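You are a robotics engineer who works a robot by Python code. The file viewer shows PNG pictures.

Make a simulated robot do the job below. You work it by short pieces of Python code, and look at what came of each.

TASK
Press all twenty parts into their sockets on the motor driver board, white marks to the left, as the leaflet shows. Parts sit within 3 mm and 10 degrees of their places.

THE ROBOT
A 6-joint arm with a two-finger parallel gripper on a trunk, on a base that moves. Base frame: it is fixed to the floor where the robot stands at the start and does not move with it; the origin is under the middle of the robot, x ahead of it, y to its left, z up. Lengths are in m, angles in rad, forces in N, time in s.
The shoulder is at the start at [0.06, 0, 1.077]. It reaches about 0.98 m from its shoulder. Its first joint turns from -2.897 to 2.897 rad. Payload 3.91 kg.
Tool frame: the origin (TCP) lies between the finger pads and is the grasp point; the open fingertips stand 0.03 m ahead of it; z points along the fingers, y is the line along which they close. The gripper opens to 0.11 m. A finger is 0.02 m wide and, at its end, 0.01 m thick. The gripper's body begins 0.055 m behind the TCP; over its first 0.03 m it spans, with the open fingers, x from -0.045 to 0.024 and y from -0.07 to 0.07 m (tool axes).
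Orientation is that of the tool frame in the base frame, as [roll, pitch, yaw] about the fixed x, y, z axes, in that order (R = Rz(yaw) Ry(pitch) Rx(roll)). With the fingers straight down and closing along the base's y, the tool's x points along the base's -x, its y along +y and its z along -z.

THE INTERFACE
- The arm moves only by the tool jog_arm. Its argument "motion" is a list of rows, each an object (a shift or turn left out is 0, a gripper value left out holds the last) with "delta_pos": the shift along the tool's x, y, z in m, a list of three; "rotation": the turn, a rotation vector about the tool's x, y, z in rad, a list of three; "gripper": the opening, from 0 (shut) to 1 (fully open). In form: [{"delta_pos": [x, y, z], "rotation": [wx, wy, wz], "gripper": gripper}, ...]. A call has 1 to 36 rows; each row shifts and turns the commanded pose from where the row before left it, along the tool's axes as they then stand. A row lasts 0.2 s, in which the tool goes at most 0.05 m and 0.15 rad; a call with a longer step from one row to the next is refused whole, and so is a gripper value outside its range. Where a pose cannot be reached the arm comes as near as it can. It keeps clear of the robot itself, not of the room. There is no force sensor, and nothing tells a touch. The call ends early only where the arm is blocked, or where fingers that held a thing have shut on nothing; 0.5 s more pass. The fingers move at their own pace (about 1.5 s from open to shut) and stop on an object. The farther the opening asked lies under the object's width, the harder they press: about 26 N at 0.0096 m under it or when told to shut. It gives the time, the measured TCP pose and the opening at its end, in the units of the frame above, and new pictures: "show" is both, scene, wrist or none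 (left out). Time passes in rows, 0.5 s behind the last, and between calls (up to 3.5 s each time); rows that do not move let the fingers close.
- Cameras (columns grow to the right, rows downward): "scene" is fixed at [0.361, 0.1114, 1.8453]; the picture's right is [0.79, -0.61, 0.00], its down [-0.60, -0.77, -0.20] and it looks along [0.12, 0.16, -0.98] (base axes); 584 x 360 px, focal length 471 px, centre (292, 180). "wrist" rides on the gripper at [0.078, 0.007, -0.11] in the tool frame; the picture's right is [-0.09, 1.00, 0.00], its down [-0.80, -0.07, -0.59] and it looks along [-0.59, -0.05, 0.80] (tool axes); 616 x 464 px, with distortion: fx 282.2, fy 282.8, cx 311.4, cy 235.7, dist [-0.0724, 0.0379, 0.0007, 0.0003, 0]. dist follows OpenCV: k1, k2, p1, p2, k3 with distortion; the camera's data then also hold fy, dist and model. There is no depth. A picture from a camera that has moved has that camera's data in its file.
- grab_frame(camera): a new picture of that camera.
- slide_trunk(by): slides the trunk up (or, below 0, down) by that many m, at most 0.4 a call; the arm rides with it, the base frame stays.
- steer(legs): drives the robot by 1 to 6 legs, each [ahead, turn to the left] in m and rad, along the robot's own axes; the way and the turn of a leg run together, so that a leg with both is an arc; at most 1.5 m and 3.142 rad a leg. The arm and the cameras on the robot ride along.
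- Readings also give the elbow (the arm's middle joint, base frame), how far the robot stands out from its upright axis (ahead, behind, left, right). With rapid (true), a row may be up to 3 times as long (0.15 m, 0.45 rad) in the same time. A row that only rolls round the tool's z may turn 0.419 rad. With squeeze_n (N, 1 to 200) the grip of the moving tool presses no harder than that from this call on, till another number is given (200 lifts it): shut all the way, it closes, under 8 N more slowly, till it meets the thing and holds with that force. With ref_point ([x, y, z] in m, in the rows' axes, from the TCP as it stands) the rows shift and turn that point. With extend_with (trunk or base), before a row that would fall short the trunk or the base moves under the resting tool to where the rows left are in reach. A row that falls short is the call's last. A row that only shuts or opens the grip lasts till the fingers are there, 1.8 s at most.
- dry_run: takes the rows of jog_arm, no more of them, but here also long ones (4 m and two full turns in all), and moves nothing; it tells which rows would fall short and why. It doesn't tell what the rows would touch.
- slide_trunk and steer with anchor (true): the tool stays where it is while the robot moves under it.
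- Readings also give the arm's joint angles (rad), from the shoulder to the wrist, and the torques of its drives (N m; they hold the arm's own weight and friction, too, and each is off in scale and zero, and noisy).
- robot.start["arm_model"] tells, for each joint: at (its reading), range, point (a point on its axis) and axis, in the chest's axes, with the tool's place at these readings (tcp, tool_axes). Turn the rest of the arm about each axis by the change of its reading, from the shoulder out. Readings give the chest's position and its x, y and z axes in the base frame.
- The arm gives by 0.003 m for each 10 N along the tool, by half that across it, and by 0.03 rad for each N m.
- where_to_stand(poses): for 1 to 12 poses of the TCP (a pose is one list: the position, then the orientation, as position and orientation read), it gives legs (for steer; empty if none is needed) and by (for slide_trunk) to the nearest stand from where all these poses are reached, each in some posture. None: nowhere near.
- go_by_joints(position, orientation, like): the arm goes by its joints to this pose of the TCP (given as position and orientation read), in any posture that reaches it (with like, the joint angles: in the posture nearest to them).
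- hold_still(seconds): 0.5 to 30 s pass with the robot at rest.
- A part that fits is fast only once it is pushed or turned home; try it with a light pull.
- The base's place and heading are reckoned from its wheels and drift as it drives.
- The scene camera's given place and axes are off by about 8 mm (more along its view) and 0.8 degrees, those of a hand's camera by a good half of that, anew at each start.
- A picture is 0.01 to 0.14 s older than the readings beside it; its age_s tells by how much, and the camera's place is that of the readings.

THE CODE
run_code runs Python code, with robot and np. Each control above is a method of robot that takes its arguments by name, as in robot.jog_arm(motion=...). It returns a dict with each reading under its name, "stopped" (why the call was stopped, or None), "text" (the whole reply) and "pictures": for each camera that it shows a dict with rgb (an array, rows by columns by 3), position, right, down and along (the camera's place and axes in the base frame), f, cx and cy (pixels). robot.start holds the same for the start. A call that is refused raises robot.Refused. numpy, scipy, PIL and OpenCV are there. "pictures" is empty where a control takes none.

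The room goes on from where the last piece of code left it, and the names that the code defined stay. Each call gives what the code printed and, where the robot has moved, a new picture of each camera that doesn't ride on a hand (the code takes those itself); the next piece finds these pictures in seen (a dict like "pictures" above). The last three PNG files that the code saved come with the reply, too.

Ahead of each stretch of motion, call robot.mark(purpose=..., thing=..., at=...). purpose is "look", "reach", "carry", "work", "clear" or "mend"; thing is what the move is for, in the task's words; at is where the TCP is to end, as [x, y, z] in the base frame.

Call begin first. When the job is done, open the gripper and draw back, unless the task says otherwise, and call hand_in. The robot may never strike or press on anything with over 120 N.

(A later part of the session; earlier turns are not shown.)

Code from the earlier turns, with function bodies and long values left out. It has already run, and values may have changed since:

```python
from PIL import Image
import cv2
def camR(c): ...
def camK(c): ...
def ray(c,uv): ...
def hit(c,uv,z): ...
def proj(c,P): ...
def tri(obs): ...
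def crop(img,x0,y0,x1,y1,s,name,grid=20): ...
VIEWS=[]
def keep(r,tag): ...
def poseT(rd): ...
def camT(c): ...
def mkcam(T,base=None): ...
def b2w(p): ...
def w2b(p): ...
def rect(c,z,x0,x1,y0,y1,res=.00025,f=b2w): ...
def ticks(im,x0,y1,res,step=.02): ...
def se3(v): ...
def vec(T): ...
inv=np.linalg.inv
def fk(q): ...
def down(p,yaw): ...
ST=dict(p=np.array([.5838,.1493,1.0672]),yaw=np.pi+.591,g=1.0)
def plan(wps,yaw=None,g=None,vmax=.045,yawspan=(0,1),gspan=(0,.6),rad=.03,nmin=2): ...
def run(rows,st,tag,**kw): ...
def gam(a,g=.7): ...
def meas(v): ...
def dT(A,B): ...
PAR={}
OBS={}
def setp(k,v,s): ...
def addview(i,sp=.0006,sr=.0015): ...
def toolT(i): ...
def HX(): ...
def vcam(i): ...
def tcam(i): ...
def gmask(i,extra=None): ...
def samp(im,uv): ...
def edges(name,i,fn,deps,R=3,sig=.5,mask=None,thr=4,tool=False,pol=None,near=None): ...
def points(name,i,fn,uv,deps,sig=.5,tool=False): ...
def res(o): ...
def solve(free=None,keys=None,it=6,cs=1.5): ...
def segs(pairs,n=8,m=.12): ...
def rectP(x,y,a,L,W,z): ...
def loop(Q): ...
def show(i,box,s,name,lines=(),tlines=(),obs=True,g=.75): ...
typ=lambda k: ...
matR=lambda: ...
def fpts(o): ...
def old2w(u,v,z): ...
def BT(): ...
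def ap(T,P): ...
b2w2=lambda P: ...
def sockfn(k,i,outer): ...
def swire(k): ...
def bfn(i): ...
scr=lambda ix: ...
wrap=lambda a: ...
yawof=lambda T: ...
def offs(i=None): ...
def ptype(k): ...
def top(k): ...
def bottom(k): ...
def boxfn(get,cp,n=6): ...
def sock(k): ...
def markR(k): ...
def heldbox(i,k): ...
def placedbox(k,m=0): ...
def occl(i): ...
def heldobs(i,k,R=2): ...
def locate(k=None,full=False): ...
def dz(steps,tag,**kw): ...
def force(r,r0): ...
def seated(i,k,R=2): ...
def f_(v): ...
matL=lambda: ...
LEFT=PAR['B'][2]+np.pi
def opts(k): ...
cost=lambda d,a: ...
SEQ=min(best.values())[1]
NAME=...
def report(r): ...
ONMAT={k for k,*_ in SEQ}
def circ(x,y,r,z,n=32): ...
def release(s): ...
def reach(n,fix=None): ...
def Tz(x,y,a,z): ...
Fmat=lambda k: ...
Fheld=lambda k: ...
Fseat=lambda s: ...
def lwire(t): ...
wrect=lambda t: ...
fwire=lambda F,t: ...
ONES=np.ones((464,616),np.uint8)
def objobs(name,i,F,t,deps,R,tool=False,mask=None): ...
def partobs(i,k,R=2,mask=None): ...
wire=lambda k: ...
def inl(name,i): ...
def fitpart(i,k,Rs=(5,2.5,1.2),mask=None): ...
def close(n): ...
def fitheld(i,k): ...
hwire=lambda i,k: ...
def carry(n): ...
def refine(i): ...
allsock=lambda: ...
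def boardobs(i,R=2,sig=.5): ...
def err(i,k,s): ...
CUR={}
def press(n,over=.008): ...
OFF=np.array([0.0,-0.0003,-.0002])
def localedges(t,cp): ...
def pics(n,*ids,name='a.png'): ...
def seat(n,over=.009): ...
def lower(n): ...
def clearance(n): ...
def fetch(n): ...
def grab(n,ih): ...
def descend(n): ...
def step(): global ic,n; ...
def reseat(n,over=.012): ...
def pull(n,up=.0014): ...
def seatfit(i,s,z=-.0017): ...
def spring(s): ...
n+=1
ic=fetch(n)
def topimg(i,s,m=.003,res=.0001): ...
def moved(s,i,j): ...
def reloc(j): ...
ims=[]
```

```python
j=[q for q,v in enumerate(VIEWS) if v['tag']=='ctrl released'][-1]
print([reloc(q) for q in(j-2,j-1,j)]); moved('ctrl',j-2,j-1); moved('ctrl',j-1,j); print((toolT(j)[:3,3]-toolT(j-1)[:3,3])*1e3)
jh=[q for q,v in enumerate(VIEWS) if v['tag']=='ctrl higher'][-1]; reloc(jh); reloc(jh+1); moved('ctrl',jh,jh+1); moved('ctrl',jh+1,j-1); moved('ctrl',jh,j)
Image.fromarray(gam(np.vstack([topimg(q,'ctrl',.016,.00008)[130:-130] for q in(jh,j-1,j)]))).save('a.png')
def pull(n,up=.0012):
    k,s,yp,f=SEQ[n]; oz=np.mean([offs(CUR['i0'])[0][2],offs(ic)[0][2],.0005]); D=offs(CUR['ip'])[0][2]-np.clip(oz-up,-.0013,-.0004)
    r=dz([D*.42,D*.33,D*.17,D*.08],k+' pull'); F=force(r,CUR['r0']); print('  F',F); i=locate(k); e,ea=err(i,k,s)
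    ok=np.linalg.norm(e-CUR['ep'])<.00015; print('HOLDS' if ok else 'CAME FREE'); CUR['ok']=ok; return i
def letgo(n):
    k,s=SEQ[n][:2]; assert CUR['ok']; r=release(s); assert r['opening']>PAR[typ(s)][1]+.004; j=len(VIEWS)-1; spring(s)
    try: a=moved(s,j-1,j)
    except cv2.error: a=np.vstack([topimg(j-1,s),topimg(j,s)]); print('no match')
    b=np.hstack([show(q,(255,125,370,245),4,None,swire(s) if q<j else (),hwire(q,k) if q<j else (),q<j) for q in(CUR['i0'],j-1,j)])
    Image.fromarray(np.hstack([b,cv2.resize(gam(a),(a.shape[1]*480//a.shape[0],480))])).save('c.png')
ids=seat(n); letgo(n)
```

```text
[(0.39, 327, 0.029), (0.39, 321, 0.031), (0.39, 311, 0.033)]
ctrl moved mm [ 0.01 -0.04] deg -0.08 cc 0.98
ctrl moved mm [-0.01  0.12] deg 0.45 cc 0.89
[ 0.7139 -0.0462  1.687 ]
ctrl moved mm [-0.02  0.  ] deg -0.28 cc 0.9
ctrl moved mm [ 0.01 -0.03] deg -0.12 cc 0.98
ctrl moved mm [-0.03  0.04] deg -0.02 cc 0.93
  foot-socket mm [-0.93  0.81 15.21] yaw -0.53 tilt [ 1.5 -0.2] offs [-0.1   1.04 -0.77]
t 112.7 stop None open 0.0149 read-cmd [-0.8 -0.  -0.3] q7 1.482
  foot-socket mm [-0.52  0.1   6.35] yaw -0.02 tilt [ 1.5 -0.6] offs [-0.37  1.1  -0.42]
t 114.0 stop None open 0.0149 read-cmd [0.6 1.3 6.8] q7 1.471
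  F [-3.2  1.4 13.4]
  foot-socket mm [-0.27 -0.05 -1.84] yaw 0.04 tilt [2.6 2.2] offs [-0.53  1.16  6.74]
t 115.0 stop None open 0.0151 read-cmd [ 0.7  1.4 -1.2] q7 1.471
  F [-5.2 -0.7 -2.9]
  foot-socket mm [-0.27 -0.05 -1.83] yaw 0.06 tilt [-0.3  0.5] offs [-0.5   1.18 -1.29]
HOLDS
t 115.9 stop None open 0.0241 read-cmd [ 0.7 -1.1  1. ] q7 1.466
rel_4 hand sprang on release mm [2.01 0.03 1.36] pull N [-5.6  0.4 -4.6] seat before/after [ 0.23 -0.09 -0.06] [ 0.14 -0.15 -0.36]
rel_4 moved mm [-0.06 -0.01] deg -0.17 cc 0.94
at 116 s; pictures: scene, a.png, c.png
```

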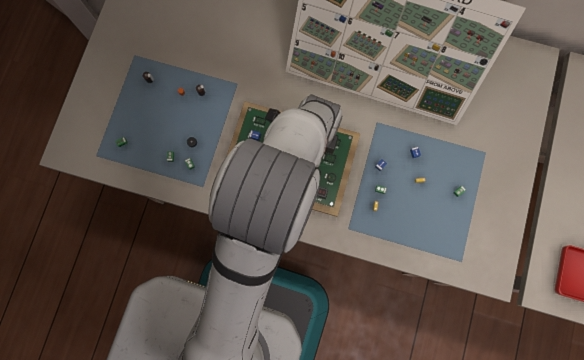

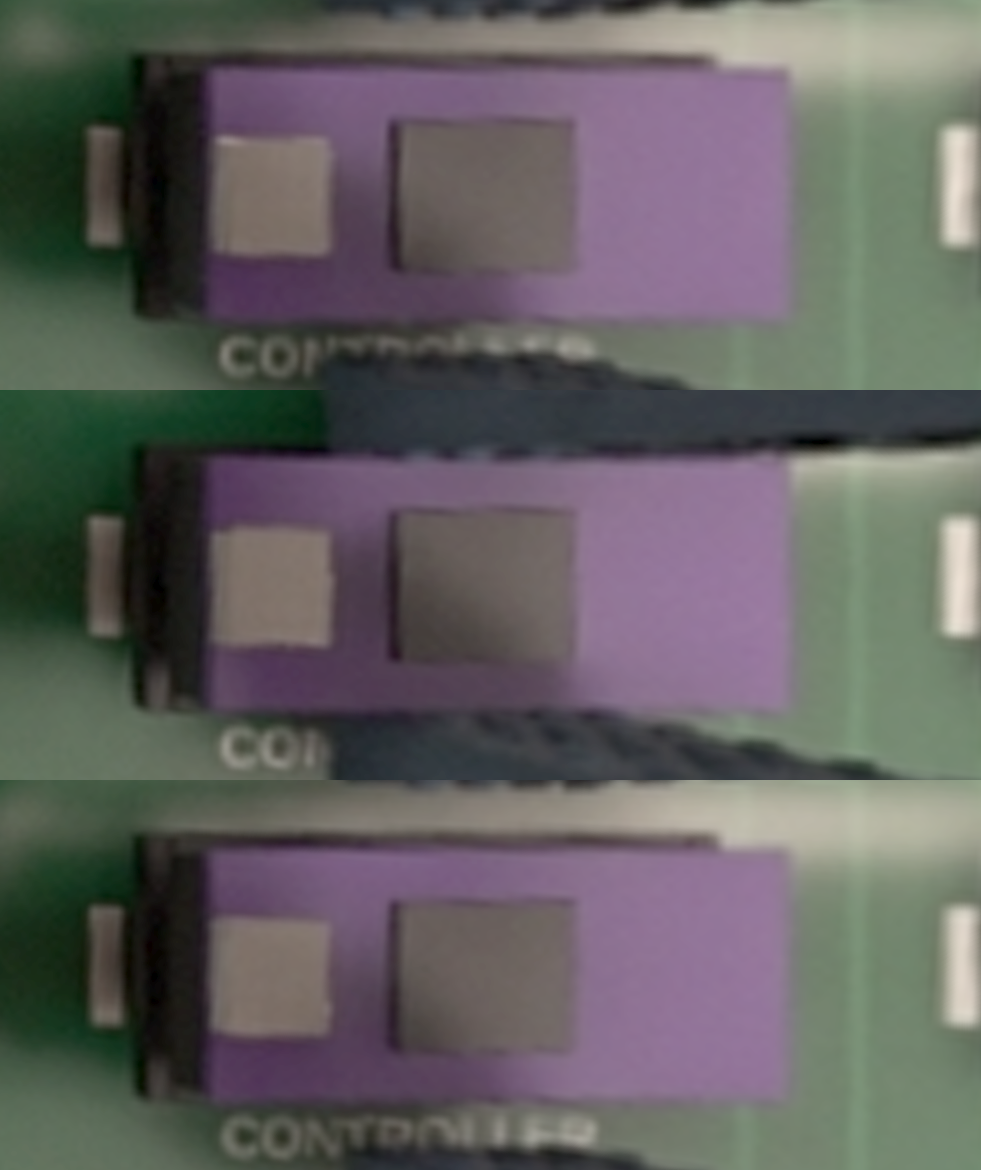

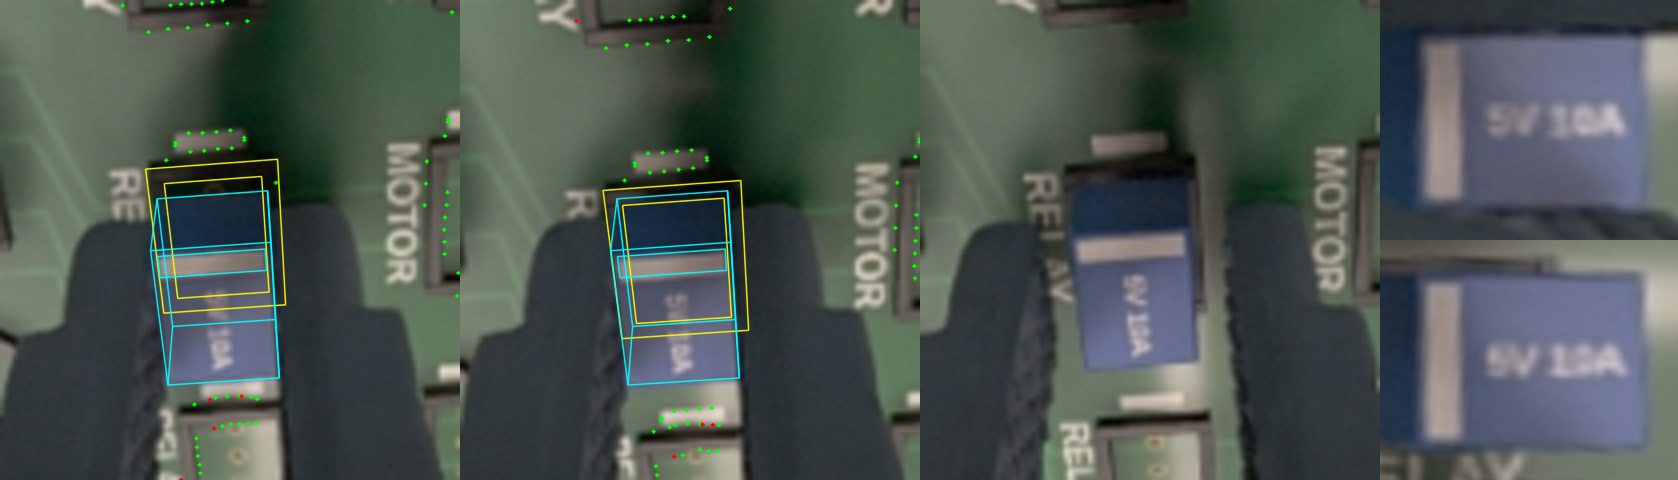

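```python
def regrip(s):
    """take hold of a part that lies in its socket; returns its index in SEQ"""
    global ic
    t=typ(s); f=int(round((ST['yaw']-LEFT)/np.pi)); k=t+'_again%d'%len(SEQ); SEQ.append((k,s,ST['yaw'],f)); m=len(SEQ)-1
    q=sock(s)+[0,0,.0379]; c=q-OFF; p_=ST['p']
    rows,st=plan([[p_[0],p_[1],.9],[c[0],c[1],.9],c+[0,0,.012]],g=(PAR[t][1]+.011)/.11,gspan=(.3,1),rad=.018,vmax=.03)
    robot.mark(purpose='mend',thing=NAME[t],at=q.tolist()); r=run(rows,st,k+' hover'); ic=locate(); sf=seatfit(ic,s); print('lies at',sf)
    d=q+BT()[:3,:3]@np.r_[sf[:2]*.5e-3,0]-offs(ic)[0]-ST['p']; d[:2]*=.65
    rows,st=plan([ST['p']+d],vmax=.007); r=run(rows,st,k+' around'); i=locate(); print('lies at',seatfit(i,s))
    pt=ap(inv(toolT(i)),Fseat(s)()[:3,3]); print('in tool',pt*1e3); assert pt[2]>.0385 and abs(pt[1])<.002
    r=run([dict(gripper=0.)],dict(g=0.),k+' grip'); setp('h'+k,[pt[0],0,np.pi*f,pt[2]],[.001,.0003,.01,.0003]); i=locate(k); fitheld(i,k); e0,_=err(i,k,s)
    r=dz([.0008,.0006],k+' pull'); j=locate(k); e1,_=err(j,k,s); CUR['ok']=np.linalg.norm(e1-e0)<.00015; CUR['i0']=i; print('HOLDS' if CUR['ok'] else 'FREE'); pics(m,i,j)
    return m
m=regrip('disp')
if CUR['ok']: letgo(m)
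```

```text
t 117.8 stop None open 0.0309 read-cmd [-0.9 -0.3  0.2] q7 1.361
lies at [ 0.54 -0.11  1.52]
t 118.5 stop None open 0.0309 read-cmd [-0.5 -0.9 -0.7] q7 1.363
lies at [ 0.71 -0.23  1.81]
in tool [-1.2492  0.011  39.313 ]
t 119.2 stop None open 0.0189 read-cmd [-0.6 -1.2 -0.9] q7 1.347
held [-1.12 -0.15 39.01] -0.39 inl (26, 42)
  foot-socket mm [ 0.73 -0.4  -1.63] yaw 0.52 tilt [1.  0.9] offs [-1.28 -0.22  0.74]
t 119.7 stop None open 0.0186 read-cmd [-1.6 -1.7  0.4] q7 1.347
  foot-socket mm [ 0.7  -0.33 -0.82] yaw 0.54 tilt [1.6 0.9] offs [-1.25 -0.16  0.15]
FREE
at 120 s; pictures: scene, a.png
```

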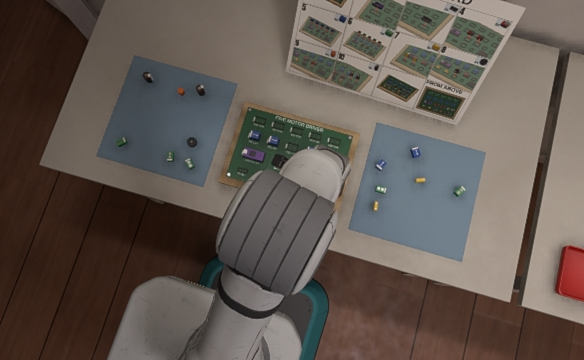

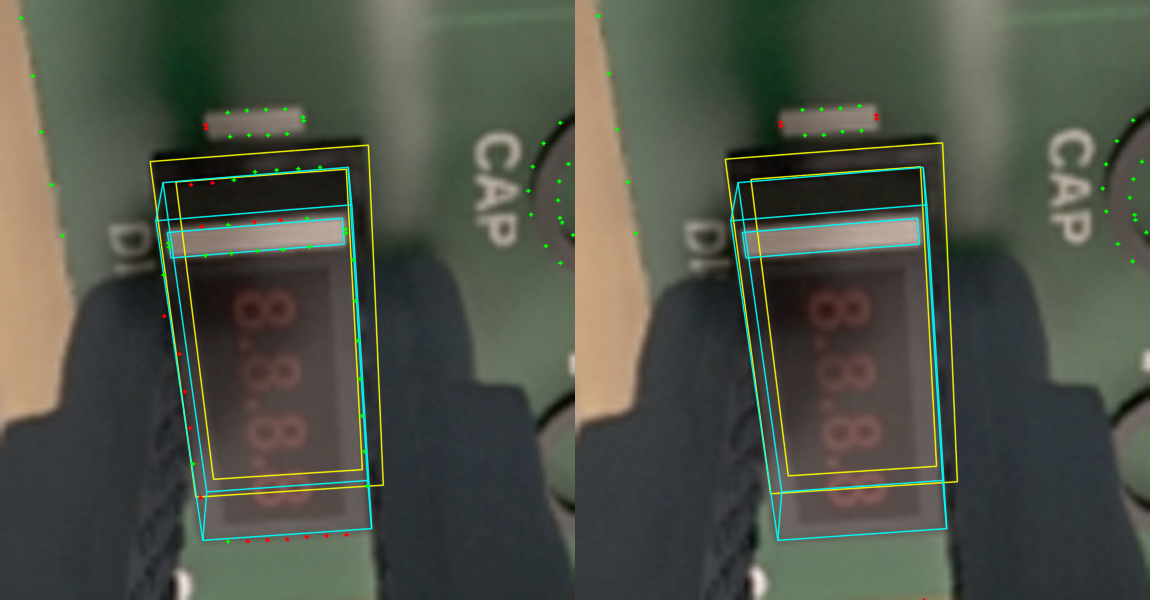

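```python
k=SEQ[m][0]; j=len(VIEWS)-1
for q in(j-3,j-2):
    setp('tt',np.zeros(6),[.002,.002,.002,.03,.03,.03]); setp('qdisp',[0,0,0,0],1); F=lambda:Fseat('disp')()@se3(PAR['tt'])
    for R in(3,2,1.2): objobs('tt',q,F,'disp',['tt'],R,mask=ONES); sd=solve(['tt'],keys=[('tt',q),('ttw',q)],it=4)
    print('on board',PAR['tt']*1e3,sd['tt']*1e3,inl('tt',q))
qs=[j-3,j-2]+[q for q,v in enumerate(VIEWS) if v['tag'] in('disp released','drv1 over drv_2','drv1 low')]
for R in(2,1.2):
    for q in qs: objobs('tt',q,F,'disp',['tt'],R,mask=ONES)
    sd=solve(['tt'],keys=[(a,q) for q in qs for a in('tt','ttw')],it=4)
print('all views',PAR['tt']*1e3,sd['tt']*1e3,[inl('tt',q) for q in qs]); pt=ap(inv(toolT(j-1)),F()[:3,3]); print('foot in tool',pt*1e3)
for kk in list(OBS):
    if kk[0] in('tt','ttw'): OBS.pop(kk)
setp('h'+k,[pt[0],0,0,pt[2]],[.001,.0003,.01,.0003]); fitheld(j,k); err(j,k,'disp')
jj=[q for q,v in enumerate(VIEWS) if v['tag']=='ctrl press'][1]; reloc(jj); print('finger stop: TCP over board',(toolT(jj)[2,3]-PAR['B'][3])*1e3)
pics(m,j-1,j)
```

```text
on board [ -0.0502   0.9796   0.4446  10.8276  17.8236 -12.8101] [ 0.3751  0.3436  0.6072 22.3745  9.3388  6.0836] (38, 40)
on board [-0.9011  1.0856 -1.1377 17.6854 23.6671 -3.0903] [ 0.3848  0.3243  0.5568 21.2116  8.8594  5.6565] (39, 42)
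all views [-0.4607  0.5827 -0.306   2.6278 19.9251  3.9768] [0.076  0.0879 0.083  6.9492 4.3032 2.4747] [(37, 40), (38, 42), (30, 32), (23, 28), (26, 32)]
foot in tool [-0.8502 -0.3277 37.6791]
held [-0.33 -0.18 37.48] 0.01 inl (33, 41)
  foot-socket mm [-0.09 -0.37  0.7 ] yaw 0.14 tilt [1.6 0.9] offs [-1.25 -0.16  0.15]
finger stop: TCP over board 35.62196930286055
at 120 s; pictures: a.png
```

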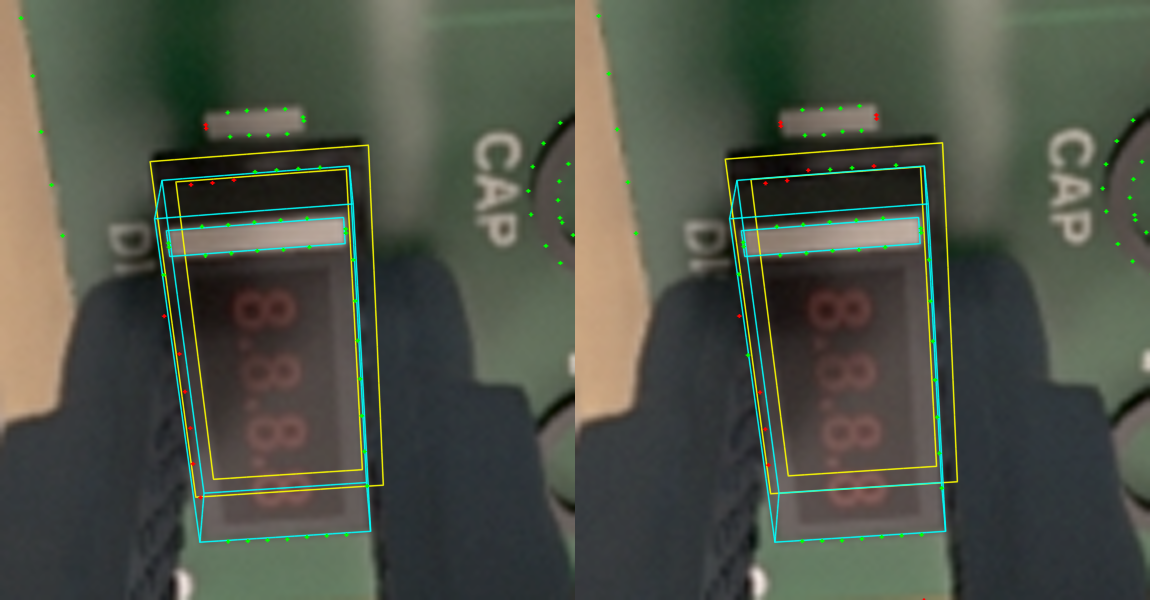

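```python
def reseat(n,over=.010):
    k,s,yp,f=SEQ[n]; e,ea=err(len(VIEWS)-1,k,s); up=.018-e[2]
    robot.mark(purpose='mend',thing=NAME[typ(k)],at=(ST['p']-e).tolist())
    r=dz([up*.3,up*.45,up*.25,-.003,-.0055,-.003],k+' low'); i=locate(k); fitheld(i,k); e,ea=err(i,k,s); CUR.update(r0=r,i0=i,e=e,ea=ea,zfree=ST['p'][2]-e[2])
    ip=press(n,over); print('TCP over board',(toolT(ip)[2,3]-PAR['B'][3])*1e3); assert CUR['ep'][2]<-.0007; iq=pull(n); pics(n,i,ip,iq,name='c.png')
reseat(m)
if CUR['ok']: letgo(m)
```

```text
foot-socket mm [-0.09 -0.37  0.7 ] yaw 0.14 tilt [1.6 0.9] offs [-1.25 -0.16  0.15]
t 121.2 stop None open 0.0186 read-cmd [-0.6 -0.1  0.5] q7 1.349
held [-0.52 -0.3  37.58] 0.24 inl (37, 40)
  foot-socket mm [0.05 0.05 6.62] yaw -0.12 tilt [0.3 0.4] offs [-0.83  0.21  0.37]
t 122.5 stop None open 0.0186 read-cmd [-0.  -0.6  8.7] q7 1.349
  F [ 0.5  1.5 16.1]
  foot-socket mm [-0.09 -0.47 -1.52] yaw -0.11 tilt [2.4 2. ] offs [-1.29 -0.01  8.85]
TCP over board 36.06080728853867
t 123.3 stop None open 0.0186 read-cmd [ 0.1 -0.6 -0.7] q7 1.342
  F [-2.3 -0.8  0.3]
  foot-socket mm [-0.13 -0.5  -1.4 ] yaw -0.11 tilt [-0.9  1.6] offs [-1.31  0.02 -0.37]
HOLDS
t 124.1 stop None open 0.028 read-cmd [ 0.1 -0.1 -0.1] q7 1.37
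disp hand sprang on release mm [0.68 1.42 0.9 ] pull N [-3.  -2.2  1.5] seat before/after [ 0.11 -0.32  0.25] [ 0.14 -0.63 -0.87]
disp moved mm [-0.02  0.07] deg 0.09 cc 0.96
at 124 s; pictures: scene, c.png
```

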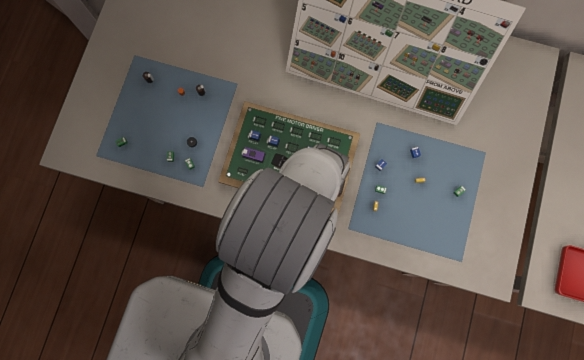

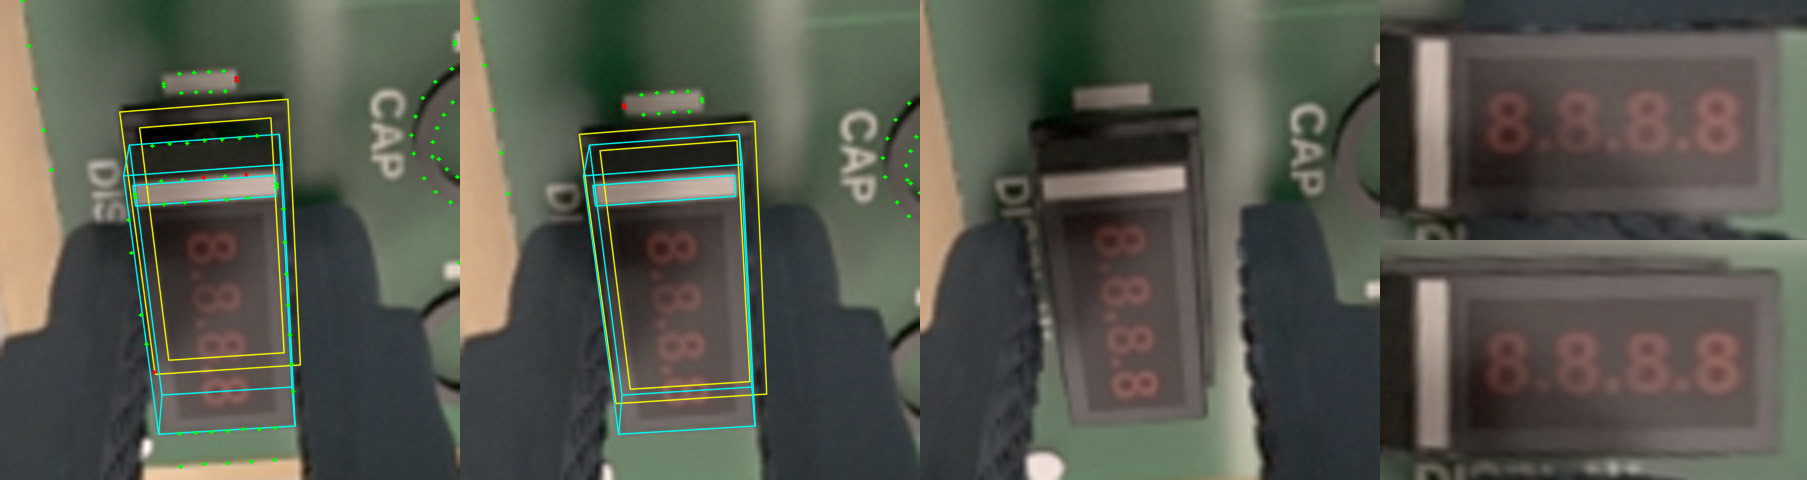

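```python
def regrip(s,zl=-.0004):
    global ic
    t=typ(s); f=int(round((ST['yaw']-LEFT)/np.pi)); k=t+'_again%d'%len(SEQ); SEQ.append((k,s,ST['yaw'],f)); m=len(SEQ)-1
    q=sock(s)+[0,0,.0387]; c=q-OFF; p_=ST['p']
    rows,st=plan([[p_[0],p_[1],.9],[c[0],c[1],.9],c+[0,0,.014]],g=(PAR[t][1]+.011)/.11 if abs(ST['g']*.11-PAR[t][1]-.011)>.003 else None,gspan=(.3,1),rad=.018,vmax=.03)
    robot.mark(purpose='mend',thing=NAME[t],at=q.tolist()); r=run(rows,st,k+' hover'); ic=locate(); sf=seatfit(ic,s,zl); print('lies at',sf)
    d=q+BT()[:3,:3]@np.r_[sf[:2]*.5e-3,0]-offs(ic)[0]-ST['p']; d[:2]*=.65
    rows,st=plan([ST['p']+d],vmax=.007); r=run(rows,st,k+' around'); i=locate(); print('if seated',seatfit(i,s),'if proud',seatfit(i,s,zl))
    pt=ap(inv(toolT(i)),Fseat(s)()[:3,3]); print('in tool',pt*1e3); assert pt[2]>.038 and abs(pt[1])<.002
    r=run([dict(gripper=0.)],dict(g=0.),k+' grip'); setp('h'+k,[pt[0],0,np.pi*f,pt[2]],[.001,.0003,.01,.0005]); i=locate(k); fitheld(i,k); e0,_=err(i,k,s)
    r=dz([.0008,.0005],k+' pull'); j=locate(k); e1,_=err(j,k,s); CUR['ok']=np.linalg.norm(e1-e0)<.00015; CUR['i0']=i; print('HOLDS' if CUR['ok'] else 'FREE'); pics(m,i,j)
    return m
m=regrip('drv_2')
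if not CUR['ok']:
    reseat(m)
    if CUR['ok']: letgo(m)
```

```text
t 125.7 stop None open 0.028 read-cmd [ 0.4  0.1 -0.8] q7 1.499
lies at [-0.41  0.12  0.25]
t 126.5 stop None open 0.028 read-cmd [ 0.2 -0.9 -0.4] q7 1.497
if seated [0.61 0.12 0.39] if proud [-0.11  0.2   0.52]
in tool [-0.1671 -0.0572 38.608 ]
t 127.3 stop None open 0.0172 read-cmd [ 0.2 -0.9 -0.6] q7 1.497
held [-0.53 -0.09 39.09] 0.11 inl (34, 35)
  foot-socket mm [ 0.23  0.14 -1.01] yaw 0.07 tilt [-0.6 -1.5] offs [-0.12  0.24 -0.99]
t 128.1 stop None open 0.0171 read-cmd [ 0.1 -0.7  0.8] q7 1.497
  foot-socket mm [0.25 0.11 2.32] yaw 0.06 tilt [ 0.9 -1.4] offs [-0.14  0.2   1.04]
FREE
  foot-socket mm [0.25 0.11 2.32] yaw 0.06 tilt [ 0.9 -1.4] offs [-0.14  0.2   1.04]
t 129.8 stop None open 0.0171 read-cmd [ 1.2 -1.9  0. ] q7 1.496
held [-0.12 -0.03 38.66] 0.22 inl (35, 35)
  foot-socket mm [0.52 0.18 5.95] yaw -0.06 tilt [ 0.1 -1.5] offs [ 0.27 -0.34  0.06]
t 131.1 stop None open 0.0171 read-cmd [ 0.8 -0.2  9.1] q7 1.497
  F [-0.   2.2 16.5]
  foot-socket mm [-0.36 -0.09 -0.41] yaw -0.06 tilt [1.7 0. ] offs [-0.11 -0.05  9.64]
TCP over board 38.24320930589009
Traceback (most recent call last):
  File "code52", line 16, in <module>
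    reseat(m)
    ~~~~~~^^^
  File "code51", line 6, in reseat
    ip=press(n,over); print('TCP over board',(toolT(ip)[2,3]-PAR['B'][3])*1e3); assert CUR['ep'][2]<-.0007; iq=pull(n); pics(n,i,ip,iq,name='c.png')
                                                                                       ^^^^^^^^^^^^^^^^^^^
AssertionError
at 131 s; pictures: scene, a.png
```

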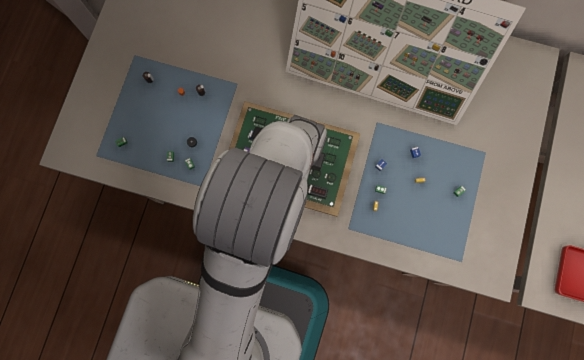

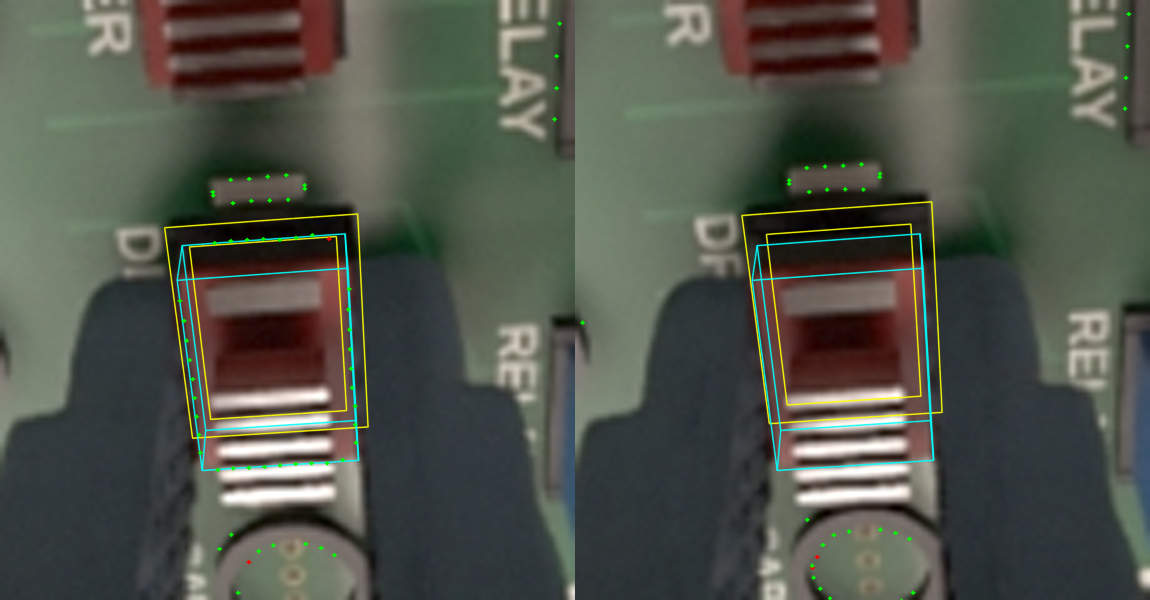

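```python
iq=pull(m)
if CUR['ok']: letgo(m)
else: pics(m,CUR['i0'],CUR['ip'],iq)
```

```text
t 131.9 stop None open 0.0171 read-cmd [ 0.9 -0.1 -1.7] q7 1.499
  F [-0.5  0.7 -6.1]
  foot-socket mm [-0.34 -0.08 -0.39] yaw 0.02 tilt [ 0.2 -2.1] offs [-0.08 -0.05 -1.12]
HOLDS
t 132.7 stop None open 0.026 read-cmd [ 1.8 -0.7  0.2] q7 1.499
drv_2 hand sprang on release mm [0.03 0.39 2.03] pull N [-0.   0.4 -6.3] seat before/after [ 0.53 -0.17  0.03] [ 0.4  -0.04  0.2 ]
drv_2 moved mm [-0.09  0.07] deg 0.07 cc 0.95
at 133 s; pictures: scene, c.png
```

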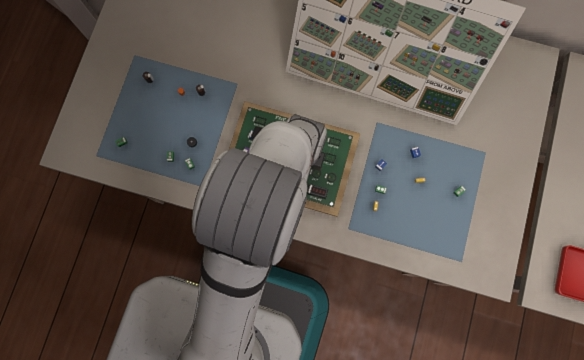

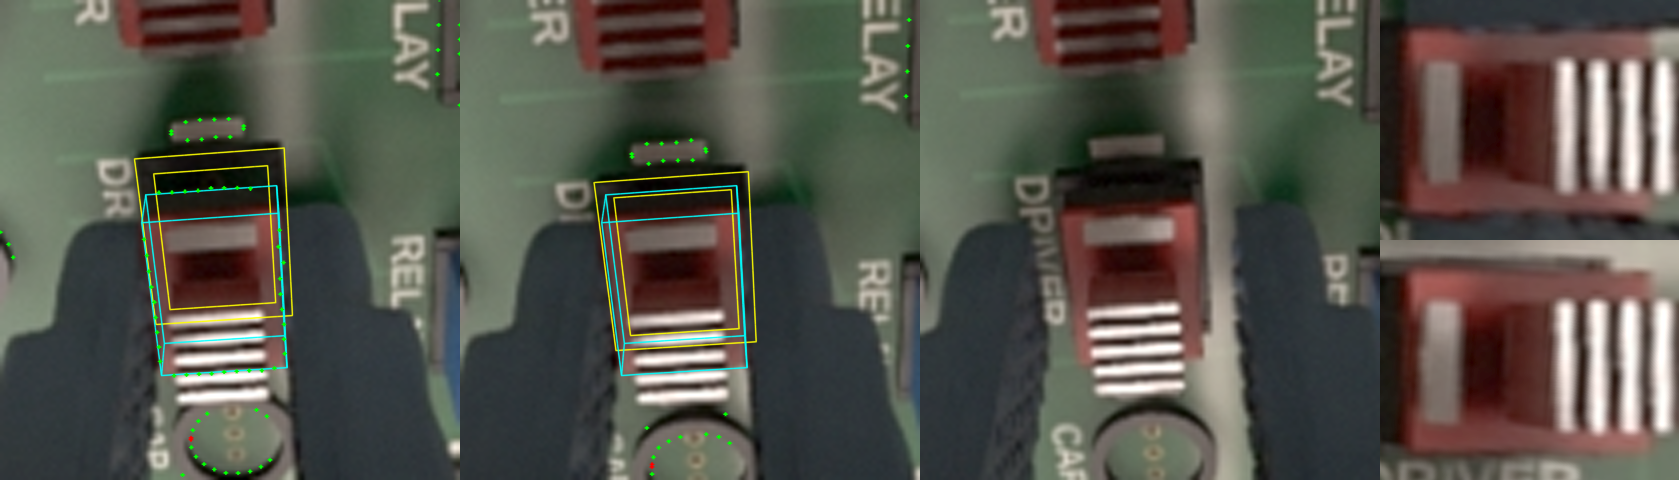

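```python
FREEZ=[.0004,.0004]
def pull(n,up=.001):
    k,s,yp,f=SEQ[n]; oz=np.mean(FREEZ[-3:]+[offs(CUR['i0'])[0][2]+.0003]); D=offs(CUR['ip'])[0][2]-(oz-up)
    r=dz([D*.42,D*.33,D*.17,D*.08],k+' pull'); F=force(r,CUR['r0']); print('  F',F); i=locate(k); e,ea=err(i,k,s)
    ok=np.linalg.norm(e-CUR['ep'])<.00015; print('HOLDS' if ok else 'CAME FREE'); CUR['ok']=ok; return i
def fetch(n):
    k,s=SEQ[n][:2]; print('clearance',clearance(n)); assert clearance(n)[0]>2 and ST['g']>0; CUR['ok']=False
    ih=reach(n); CUR['ih']=ih; pt,da=fitpart(ih,k,(4,2.5,1.2)); g_,a_=inl('e'+k,ih)
    if not(np.abs(pt[:2]).max()<.005 and abs(da)<.15 and g_>=.75*a_ and g_>=24):
        show(ih,(0,0,616,300),3,'a.png',sum([wire(k) for k in ONMAT],[])); raise RuntimeError('look first')
    return grab(n,ih)
def finish(n):
    try: ids=seat(n)
    except AssertionError:
        pics(n,len(VIEWS)-2,len(VIEWS)-1,name='c.png'); raise
    if not CUR['ok']: pics(n,*ids,name='c.png'); raise RuntimeError('came free')
    letgo(n); FREEZ.append(offs()[0][2])
def step():
    global n,ic
    finish(n); n+=1; ic=fetch(n)
n=6; ic=fetch(n)
```

```text
clearance (np.float64(38.2), 'rel_R2')
t 135.4 stop None open 0.0291 read-cmd [-1. -2.  1.] q7 2.124
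rel_R1 [0.7413 0.1403 1.1778] [0.0208 0.0155 0.0207] inl (34, 42) in tool [ 2.1 -0.2 77.8] dyaw 0.4 offs [-0.7 -1.9  0.1] tilt [ 3.3 -2.7]
t 136.6 stop None open 0.0291 read-cmd [-0.2 -1.6  0.7] q7 2.126
code33:48: RuntimeWarning: invalid value encountered in cast
  P=top(o); u=proj(vcam(i),P).round().astype(int)
rel_R1 [0.7414 0.1404 1.1829] [0.0208 0.0155 0.0207] inl (35, 41) in tool [ 0.6 -0.2 41.3] dyaw 0.6 offs [-0.4 -1.7  0.3] tilt [ 4.8 -4.2]
t 137.4 stop None open 0.0147 read-cmd [-1.6 -2.1  1.7] q7 2.124
held [ 0.48 -0.07 41.59] -0.03 inl (37, 40)
t 139.9 stop None open 0.0147 read-cmd [ 2.  -1.6 -0.8] q7 1.398
held [ 0.37 -0.06 41.26] 0.12 inl (34, 40)
  foot-socket mm [ 0.86  0.69 16.24] yaw -0.42 tilt [ 1.6 -7.5] offs [ 0.98 -0.43 -0.28]
at 140 s; pictures: scene, a.png
```

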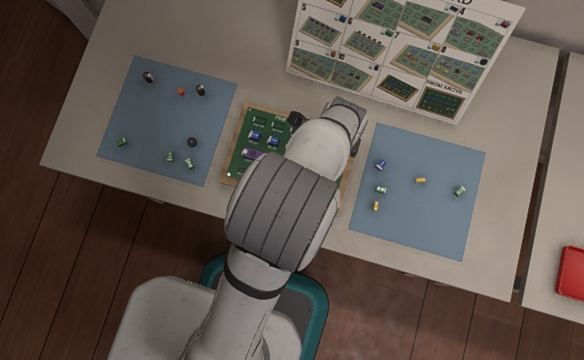

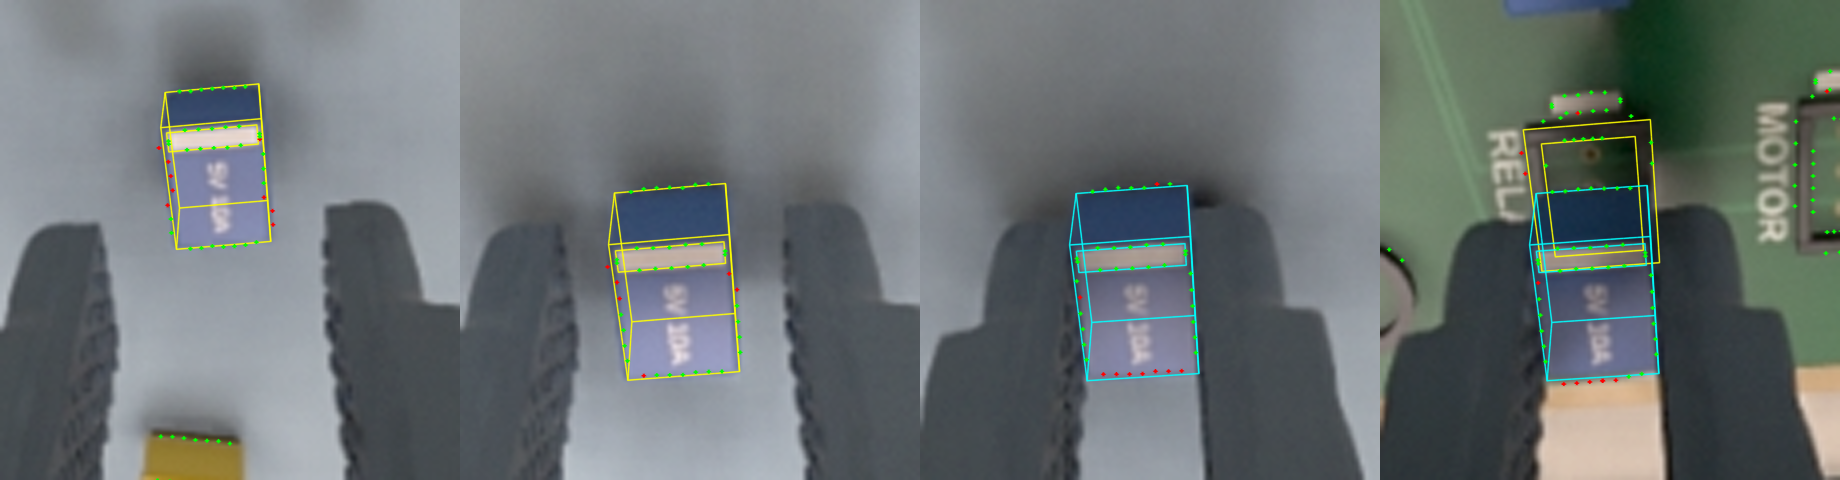

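```python
import warnings; warnings.filterwarnings('ignore')
_mv=moved
def moved(s,i,j):
    A,B=topimg(i,s),topimg(j,s); f=lambda a:(lambda g:(g-cv2.GaussianBlur(g,(0,0),10)))(np.log(a.astype(np.float32).mean(2)+5))
    mk=np.zeros(A.shape[:2],np.uint8); mk[42:-42,24:-24]=1; CUR['mv']=0
    cc,Wm=cv2.findTransformECC(f(A),f(B),np.eye(2,3,dtype=np.float32),cv2.MOTION_EUCLIDEAN,(3,100,1e-6),mk,3)
    c=np.array([A.shape[1]/2,A.shape[0]/2,1]); d=(Wm@c-c[:2])*.1; CUR['mv']=np.linalg.norm(d); print(s,'moved mm',d.round(2),'deg',np.degrees(Wm[1,0]).round(2),'cc',round(cc,2)); return np.vstack([A,B])
def step():
    global n,ic
    finish(n); assert CUR['mv']<.2,'moved on release'
    n+=1; ic=fetch(n)
step()
```

```text
foot-socket mm [ 0.86  0.69 16.24] yaw -0.42 tilt [ 1.6 -7.5] offs [ 0.98 -0.43 -0.28]
t 140.6 stop None open 0.0147 read-cmd [ 0.7 -1.1 -0.1] q7 1.393
  foot-socket mm [ 0.12 -0.35  6.4 ] yaw 0.01 tilt [ 1.9 -7.6] offs [ 0.39 -0.62  0.12]
t 141.9 stop None open 0.0147 read-cmd [-0.4 -1.6  8.3] q7 1.388
  F [-1.5  1.3 16.1]
  foot-socket mm [-0.37 -0.06 -0.22] yaw 0.05 tilt [ 3.1 -5.5] offs [ 0.15 -0.32  8.9 ]
Traceback (most recent call last):
  File "code55", line 13, in <module>
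    step()
    ~~~~^^
  File "code55", line 11, in step
    finish(n); assert CUR['mv']<.2,'moved on release'
    ~~~~~~^^^
  File "code54", line 14, in finish
    try: ids=seat(n)
             ~~~~^^^
  File "code39", line 4, in seat
    assert CUR['ep'][2]<-.0007,'not fully down'
           ^^^^^^^^^^^^^^^^^^^
AssertionError: not fully down
at 142 s; pictures: scene, c.png
```

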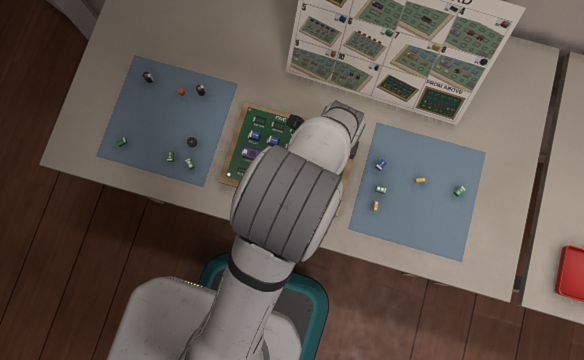

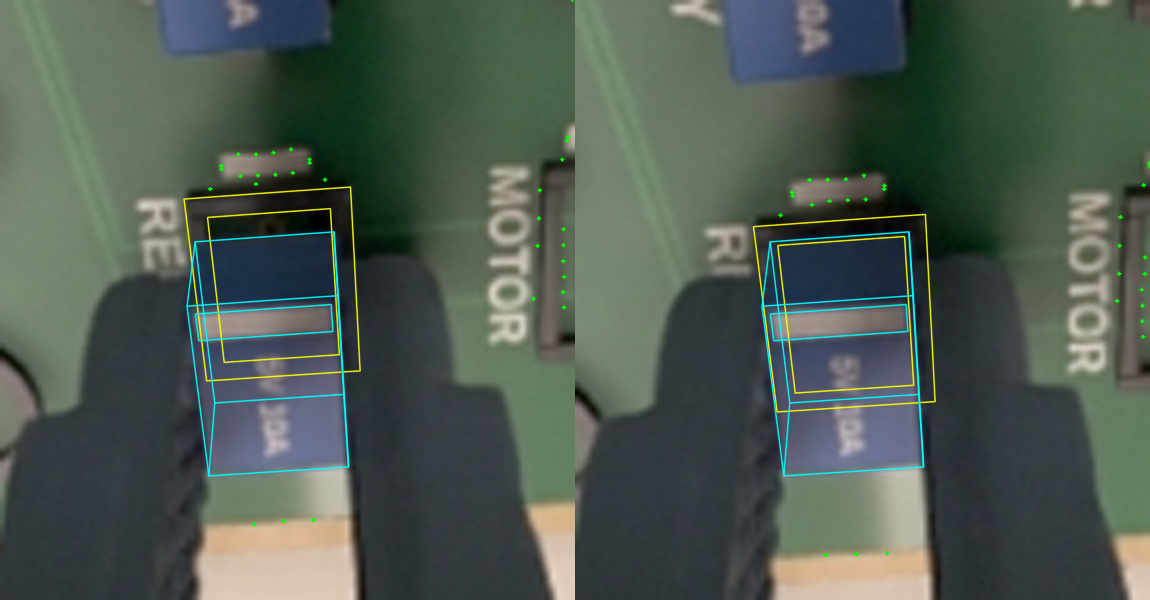

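```python
print(seatfit(len(VIEWS)-1,'rel_5'))
iq=pull(n)
if CUR['ok']: letgo(n); FREEZ.append(offs()[0][2])
else: pics(n,CUR['i0'],CUR['ip'],iq)
```

```text
[ 0.25 -0.17 -0.14]
t 142.8 stop None open 0.0147 read-cmd [-0.4 -1.5 -1.2] q7 1.393
  F [ 0.5  0.3 -5.4]
  foot-socket mm [-0.38 -0.07 -0.18] yaw 0.02 tilt [ 2.4 -7.8] offs [ 0.15 -0.29 -0.55]
HOLDS
t 143.6 stop None open 0.024 read-cmd [ 0.8 -1.5  0.3] q7 1.395
rel_5 hand sprang on release mm [0.03 0.42 2.11] pull N [ 0.1  0.3 -5.7] seat before/after [ 0.23 -0.13 -0.19] [ 0.21 -0.37 -1.09]
rel_5 moved mm [-0.02  0.06] deg -0.31 cc 0.95
at 144 s; pictures: scene, c.png
```

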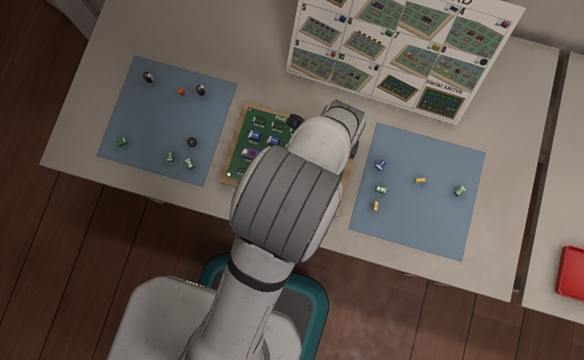

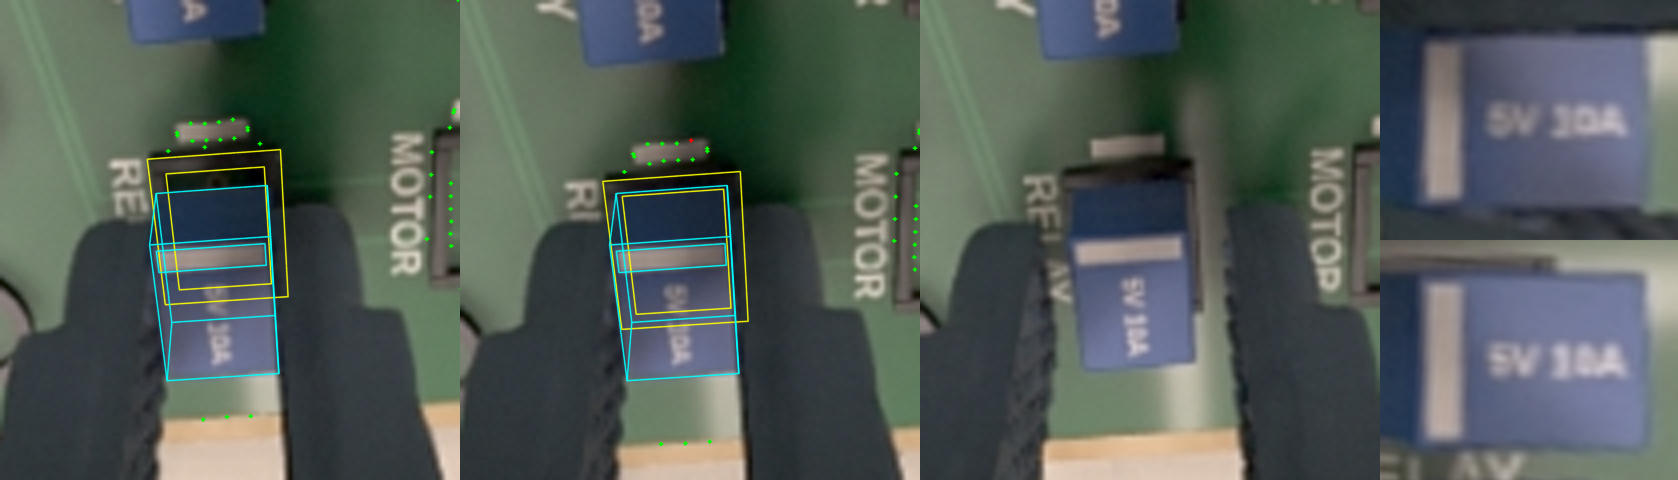

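```python
def seat(n,over=.009):
    il=lower(n); ip=press(n,over)
    assert CUR['ep'][2]<.0002,'not fully down'
    iq=pull(n); return il,ip,iq
n=7; ic=fetch(n)
```

```text
clearance (np.float64(22.8), 'term_R1')
t 146.3 stop None open 0.0298 read-cmd [ 0.1 -2.   1.1] q7 0.079
rel_R2 [ 0.6605  0.1663 -2.9793] [0.0208 0.0155 0.0207] inl (40, 41) in tool [-0.1  1.4 77. ] dyaw 1.3 offs [ 0.2 -1.3 -0.6] tilt [-0.2 -1.2]
t 147.5 stop None open 0.0298 read-cmd [ 0.6 -0.6 -0.9] q7 0.073
rel_R2 [ 0.6605  0.1663 -2.9773] [0.0208 0.0155 0.0207] inl (39, 40) in tool [-0.4 -0.1 41.7] dyaw 0.7 offs [-0.3 -0.7  0.1] tilt [-3.7 -0.2]
t 148.2 stop None open 0.015 read-cmd [ 0.6 -0.6 -1. ] q7 0.073
held [-0.11 -0.25 41.71] 0.3 inl (37, 40)
t 150.9 stop None open 0.015 read-cmd [ 0.4 -1.3  0.2] q7 1.585
held [-0.22 -0.13 41.76] 0.14 inl (40, 40)
  foot-socket mm [-0.46  0.82 15.92] yaw -0.58 tilt [1.2 0.6] offs [ 0.22  0.56 -0.22]
at 151 s; pictures: scene, a.png
```

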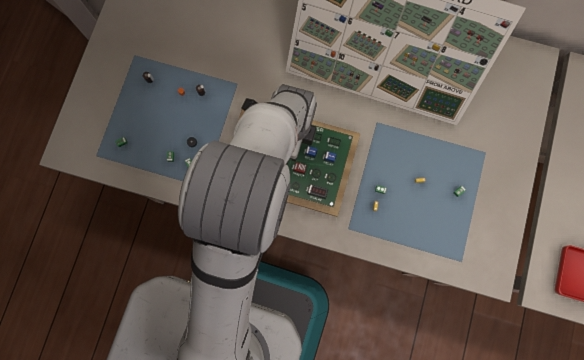

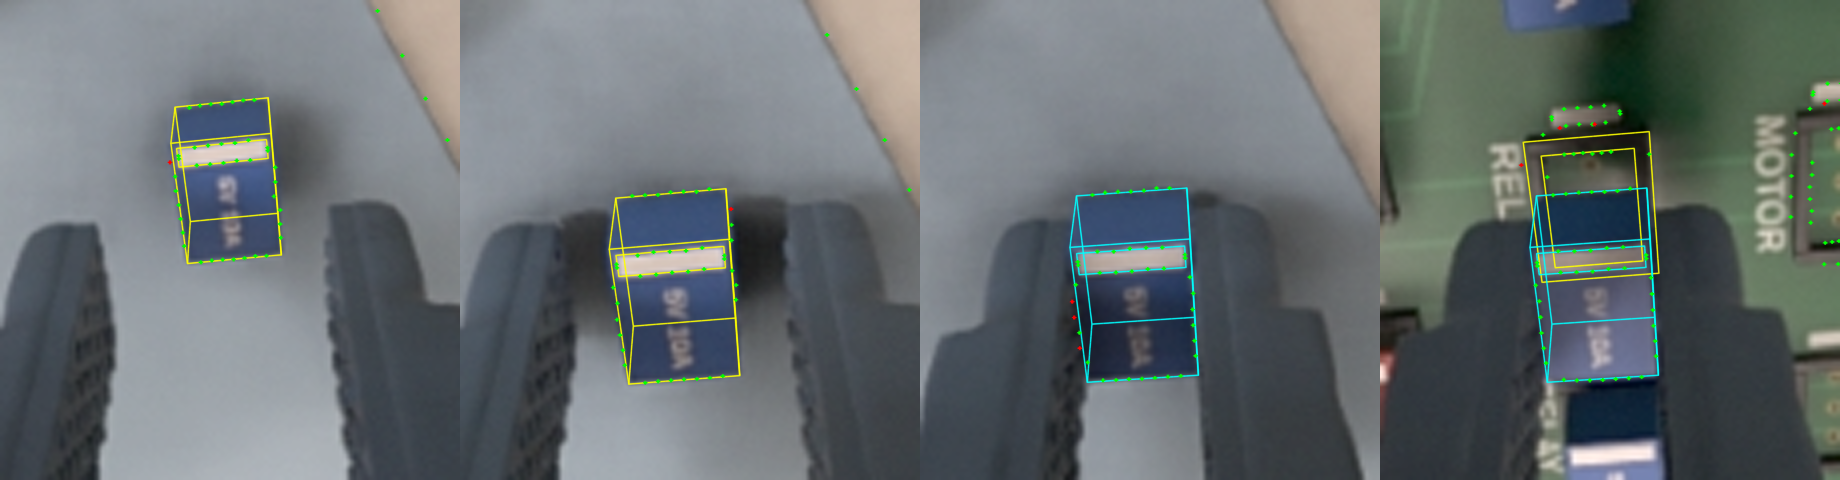

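```python
step()
_=show(ic,(100,0,616,280),3,'b.png',allsock(),hwire(ic,SEQ[n][0]))
```

```text
foot-socket mm [-0.46  0.82 15.92] yaw -0.58 tilt [1.2 0.6] offs [ 0.22  0.56 -0.22]
t 151.6 stop None open 0.015 read-cmd [ 0.7 -1.3  0.5] q7 1.573
  foot-socket mm [ 0.98 -0.44  6.16] yaw -0.05 tilt [1.8 0.3] offs [ 0.28 -0.79 -0.06]
t 152.8 stop None open 0.015 read-cmd [ 1.1 -1.7  6.9] q7 1.571
  F [-0.3  2.2 16.4]
  foot-socket mm [ 0.19 -0.06 -1.67] yaw -0.05 tilt [1.2 1.4] offs [ 0.31 -0.78  7.26]
t 153.6 stop None open 0.015 read-cmd [ 1.2 -1.7 -0.8] q7 1.573
  F [ 0.3 -0.1 -1.6]
  foot-socket mm [ 0.19 -0.04 -1.68] yaw -0.07 tilt [1.2 0.6] offs [ 0.33 -0.77 -0.36]
HOLDS
t 154.4 stop None open 0.024 read-cmd [ 1.4 -0.9  0.7] q7 1.573
rel_3 hand sprang on release mm [-0.2   0.31  1.02] pull N [ 0.5  0.8 -3.7] seat before/after [ 0.22 -0.08 -0.09] [ 0.25 -0.18 -0.51]
rel_3 moved mm [ 0.   -0.01] deg -0.99 cc 0.94
clearance (np.float64(84.1), 'term_L2')
t 157.7 stop None open 0.0271 read-cmd [-0.2  2.4  0.2] q7 1.66
term_L1 [ 0.2302  0.5741 -0.2003] [0.0218 0.0127 0.0181] inl (40, 42) in tool [-0.1 -2.5 76.7] dyaw 1.6 offs [0.5 2.7 1.5] tilt [ 0.1 -4.9]
t 158.9 stop None open 0.0271 read-cmd [1.9 1.2 0.5] q7 1.639
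term_L1 [ 0.2302  0.5741 -0.2015] [0.0217 0.0127 0.0181] inl (34, 40) in tool [ 1.8 -0.4 39. ] dyaw 0.7 offs [2.2 1.9 0.5] tilt [ 0.7 -6.7]
t 159.9 stop None open 0.012 read-cmd [2.  1.3 0.3] q7 1.639
held [ 1.69 -0.03 39.17] 180.58 inl (37, 40)
t 165.1 stop None open 0.012 read-cmd [ 1.1 -0.6 -0.4] q7 -1.381
held [ 1.81  0.03 39.1 ] 180.29 inl (37, 42)
  foot-socket mm [ 2.75  0.77 15.96] yaw -1.09 tilt [-6.1 -1.1] offs [ 2.29 -1.92 -0.3 ]
at 165 s; pictures: scene, c.png, a.png, b.png
```

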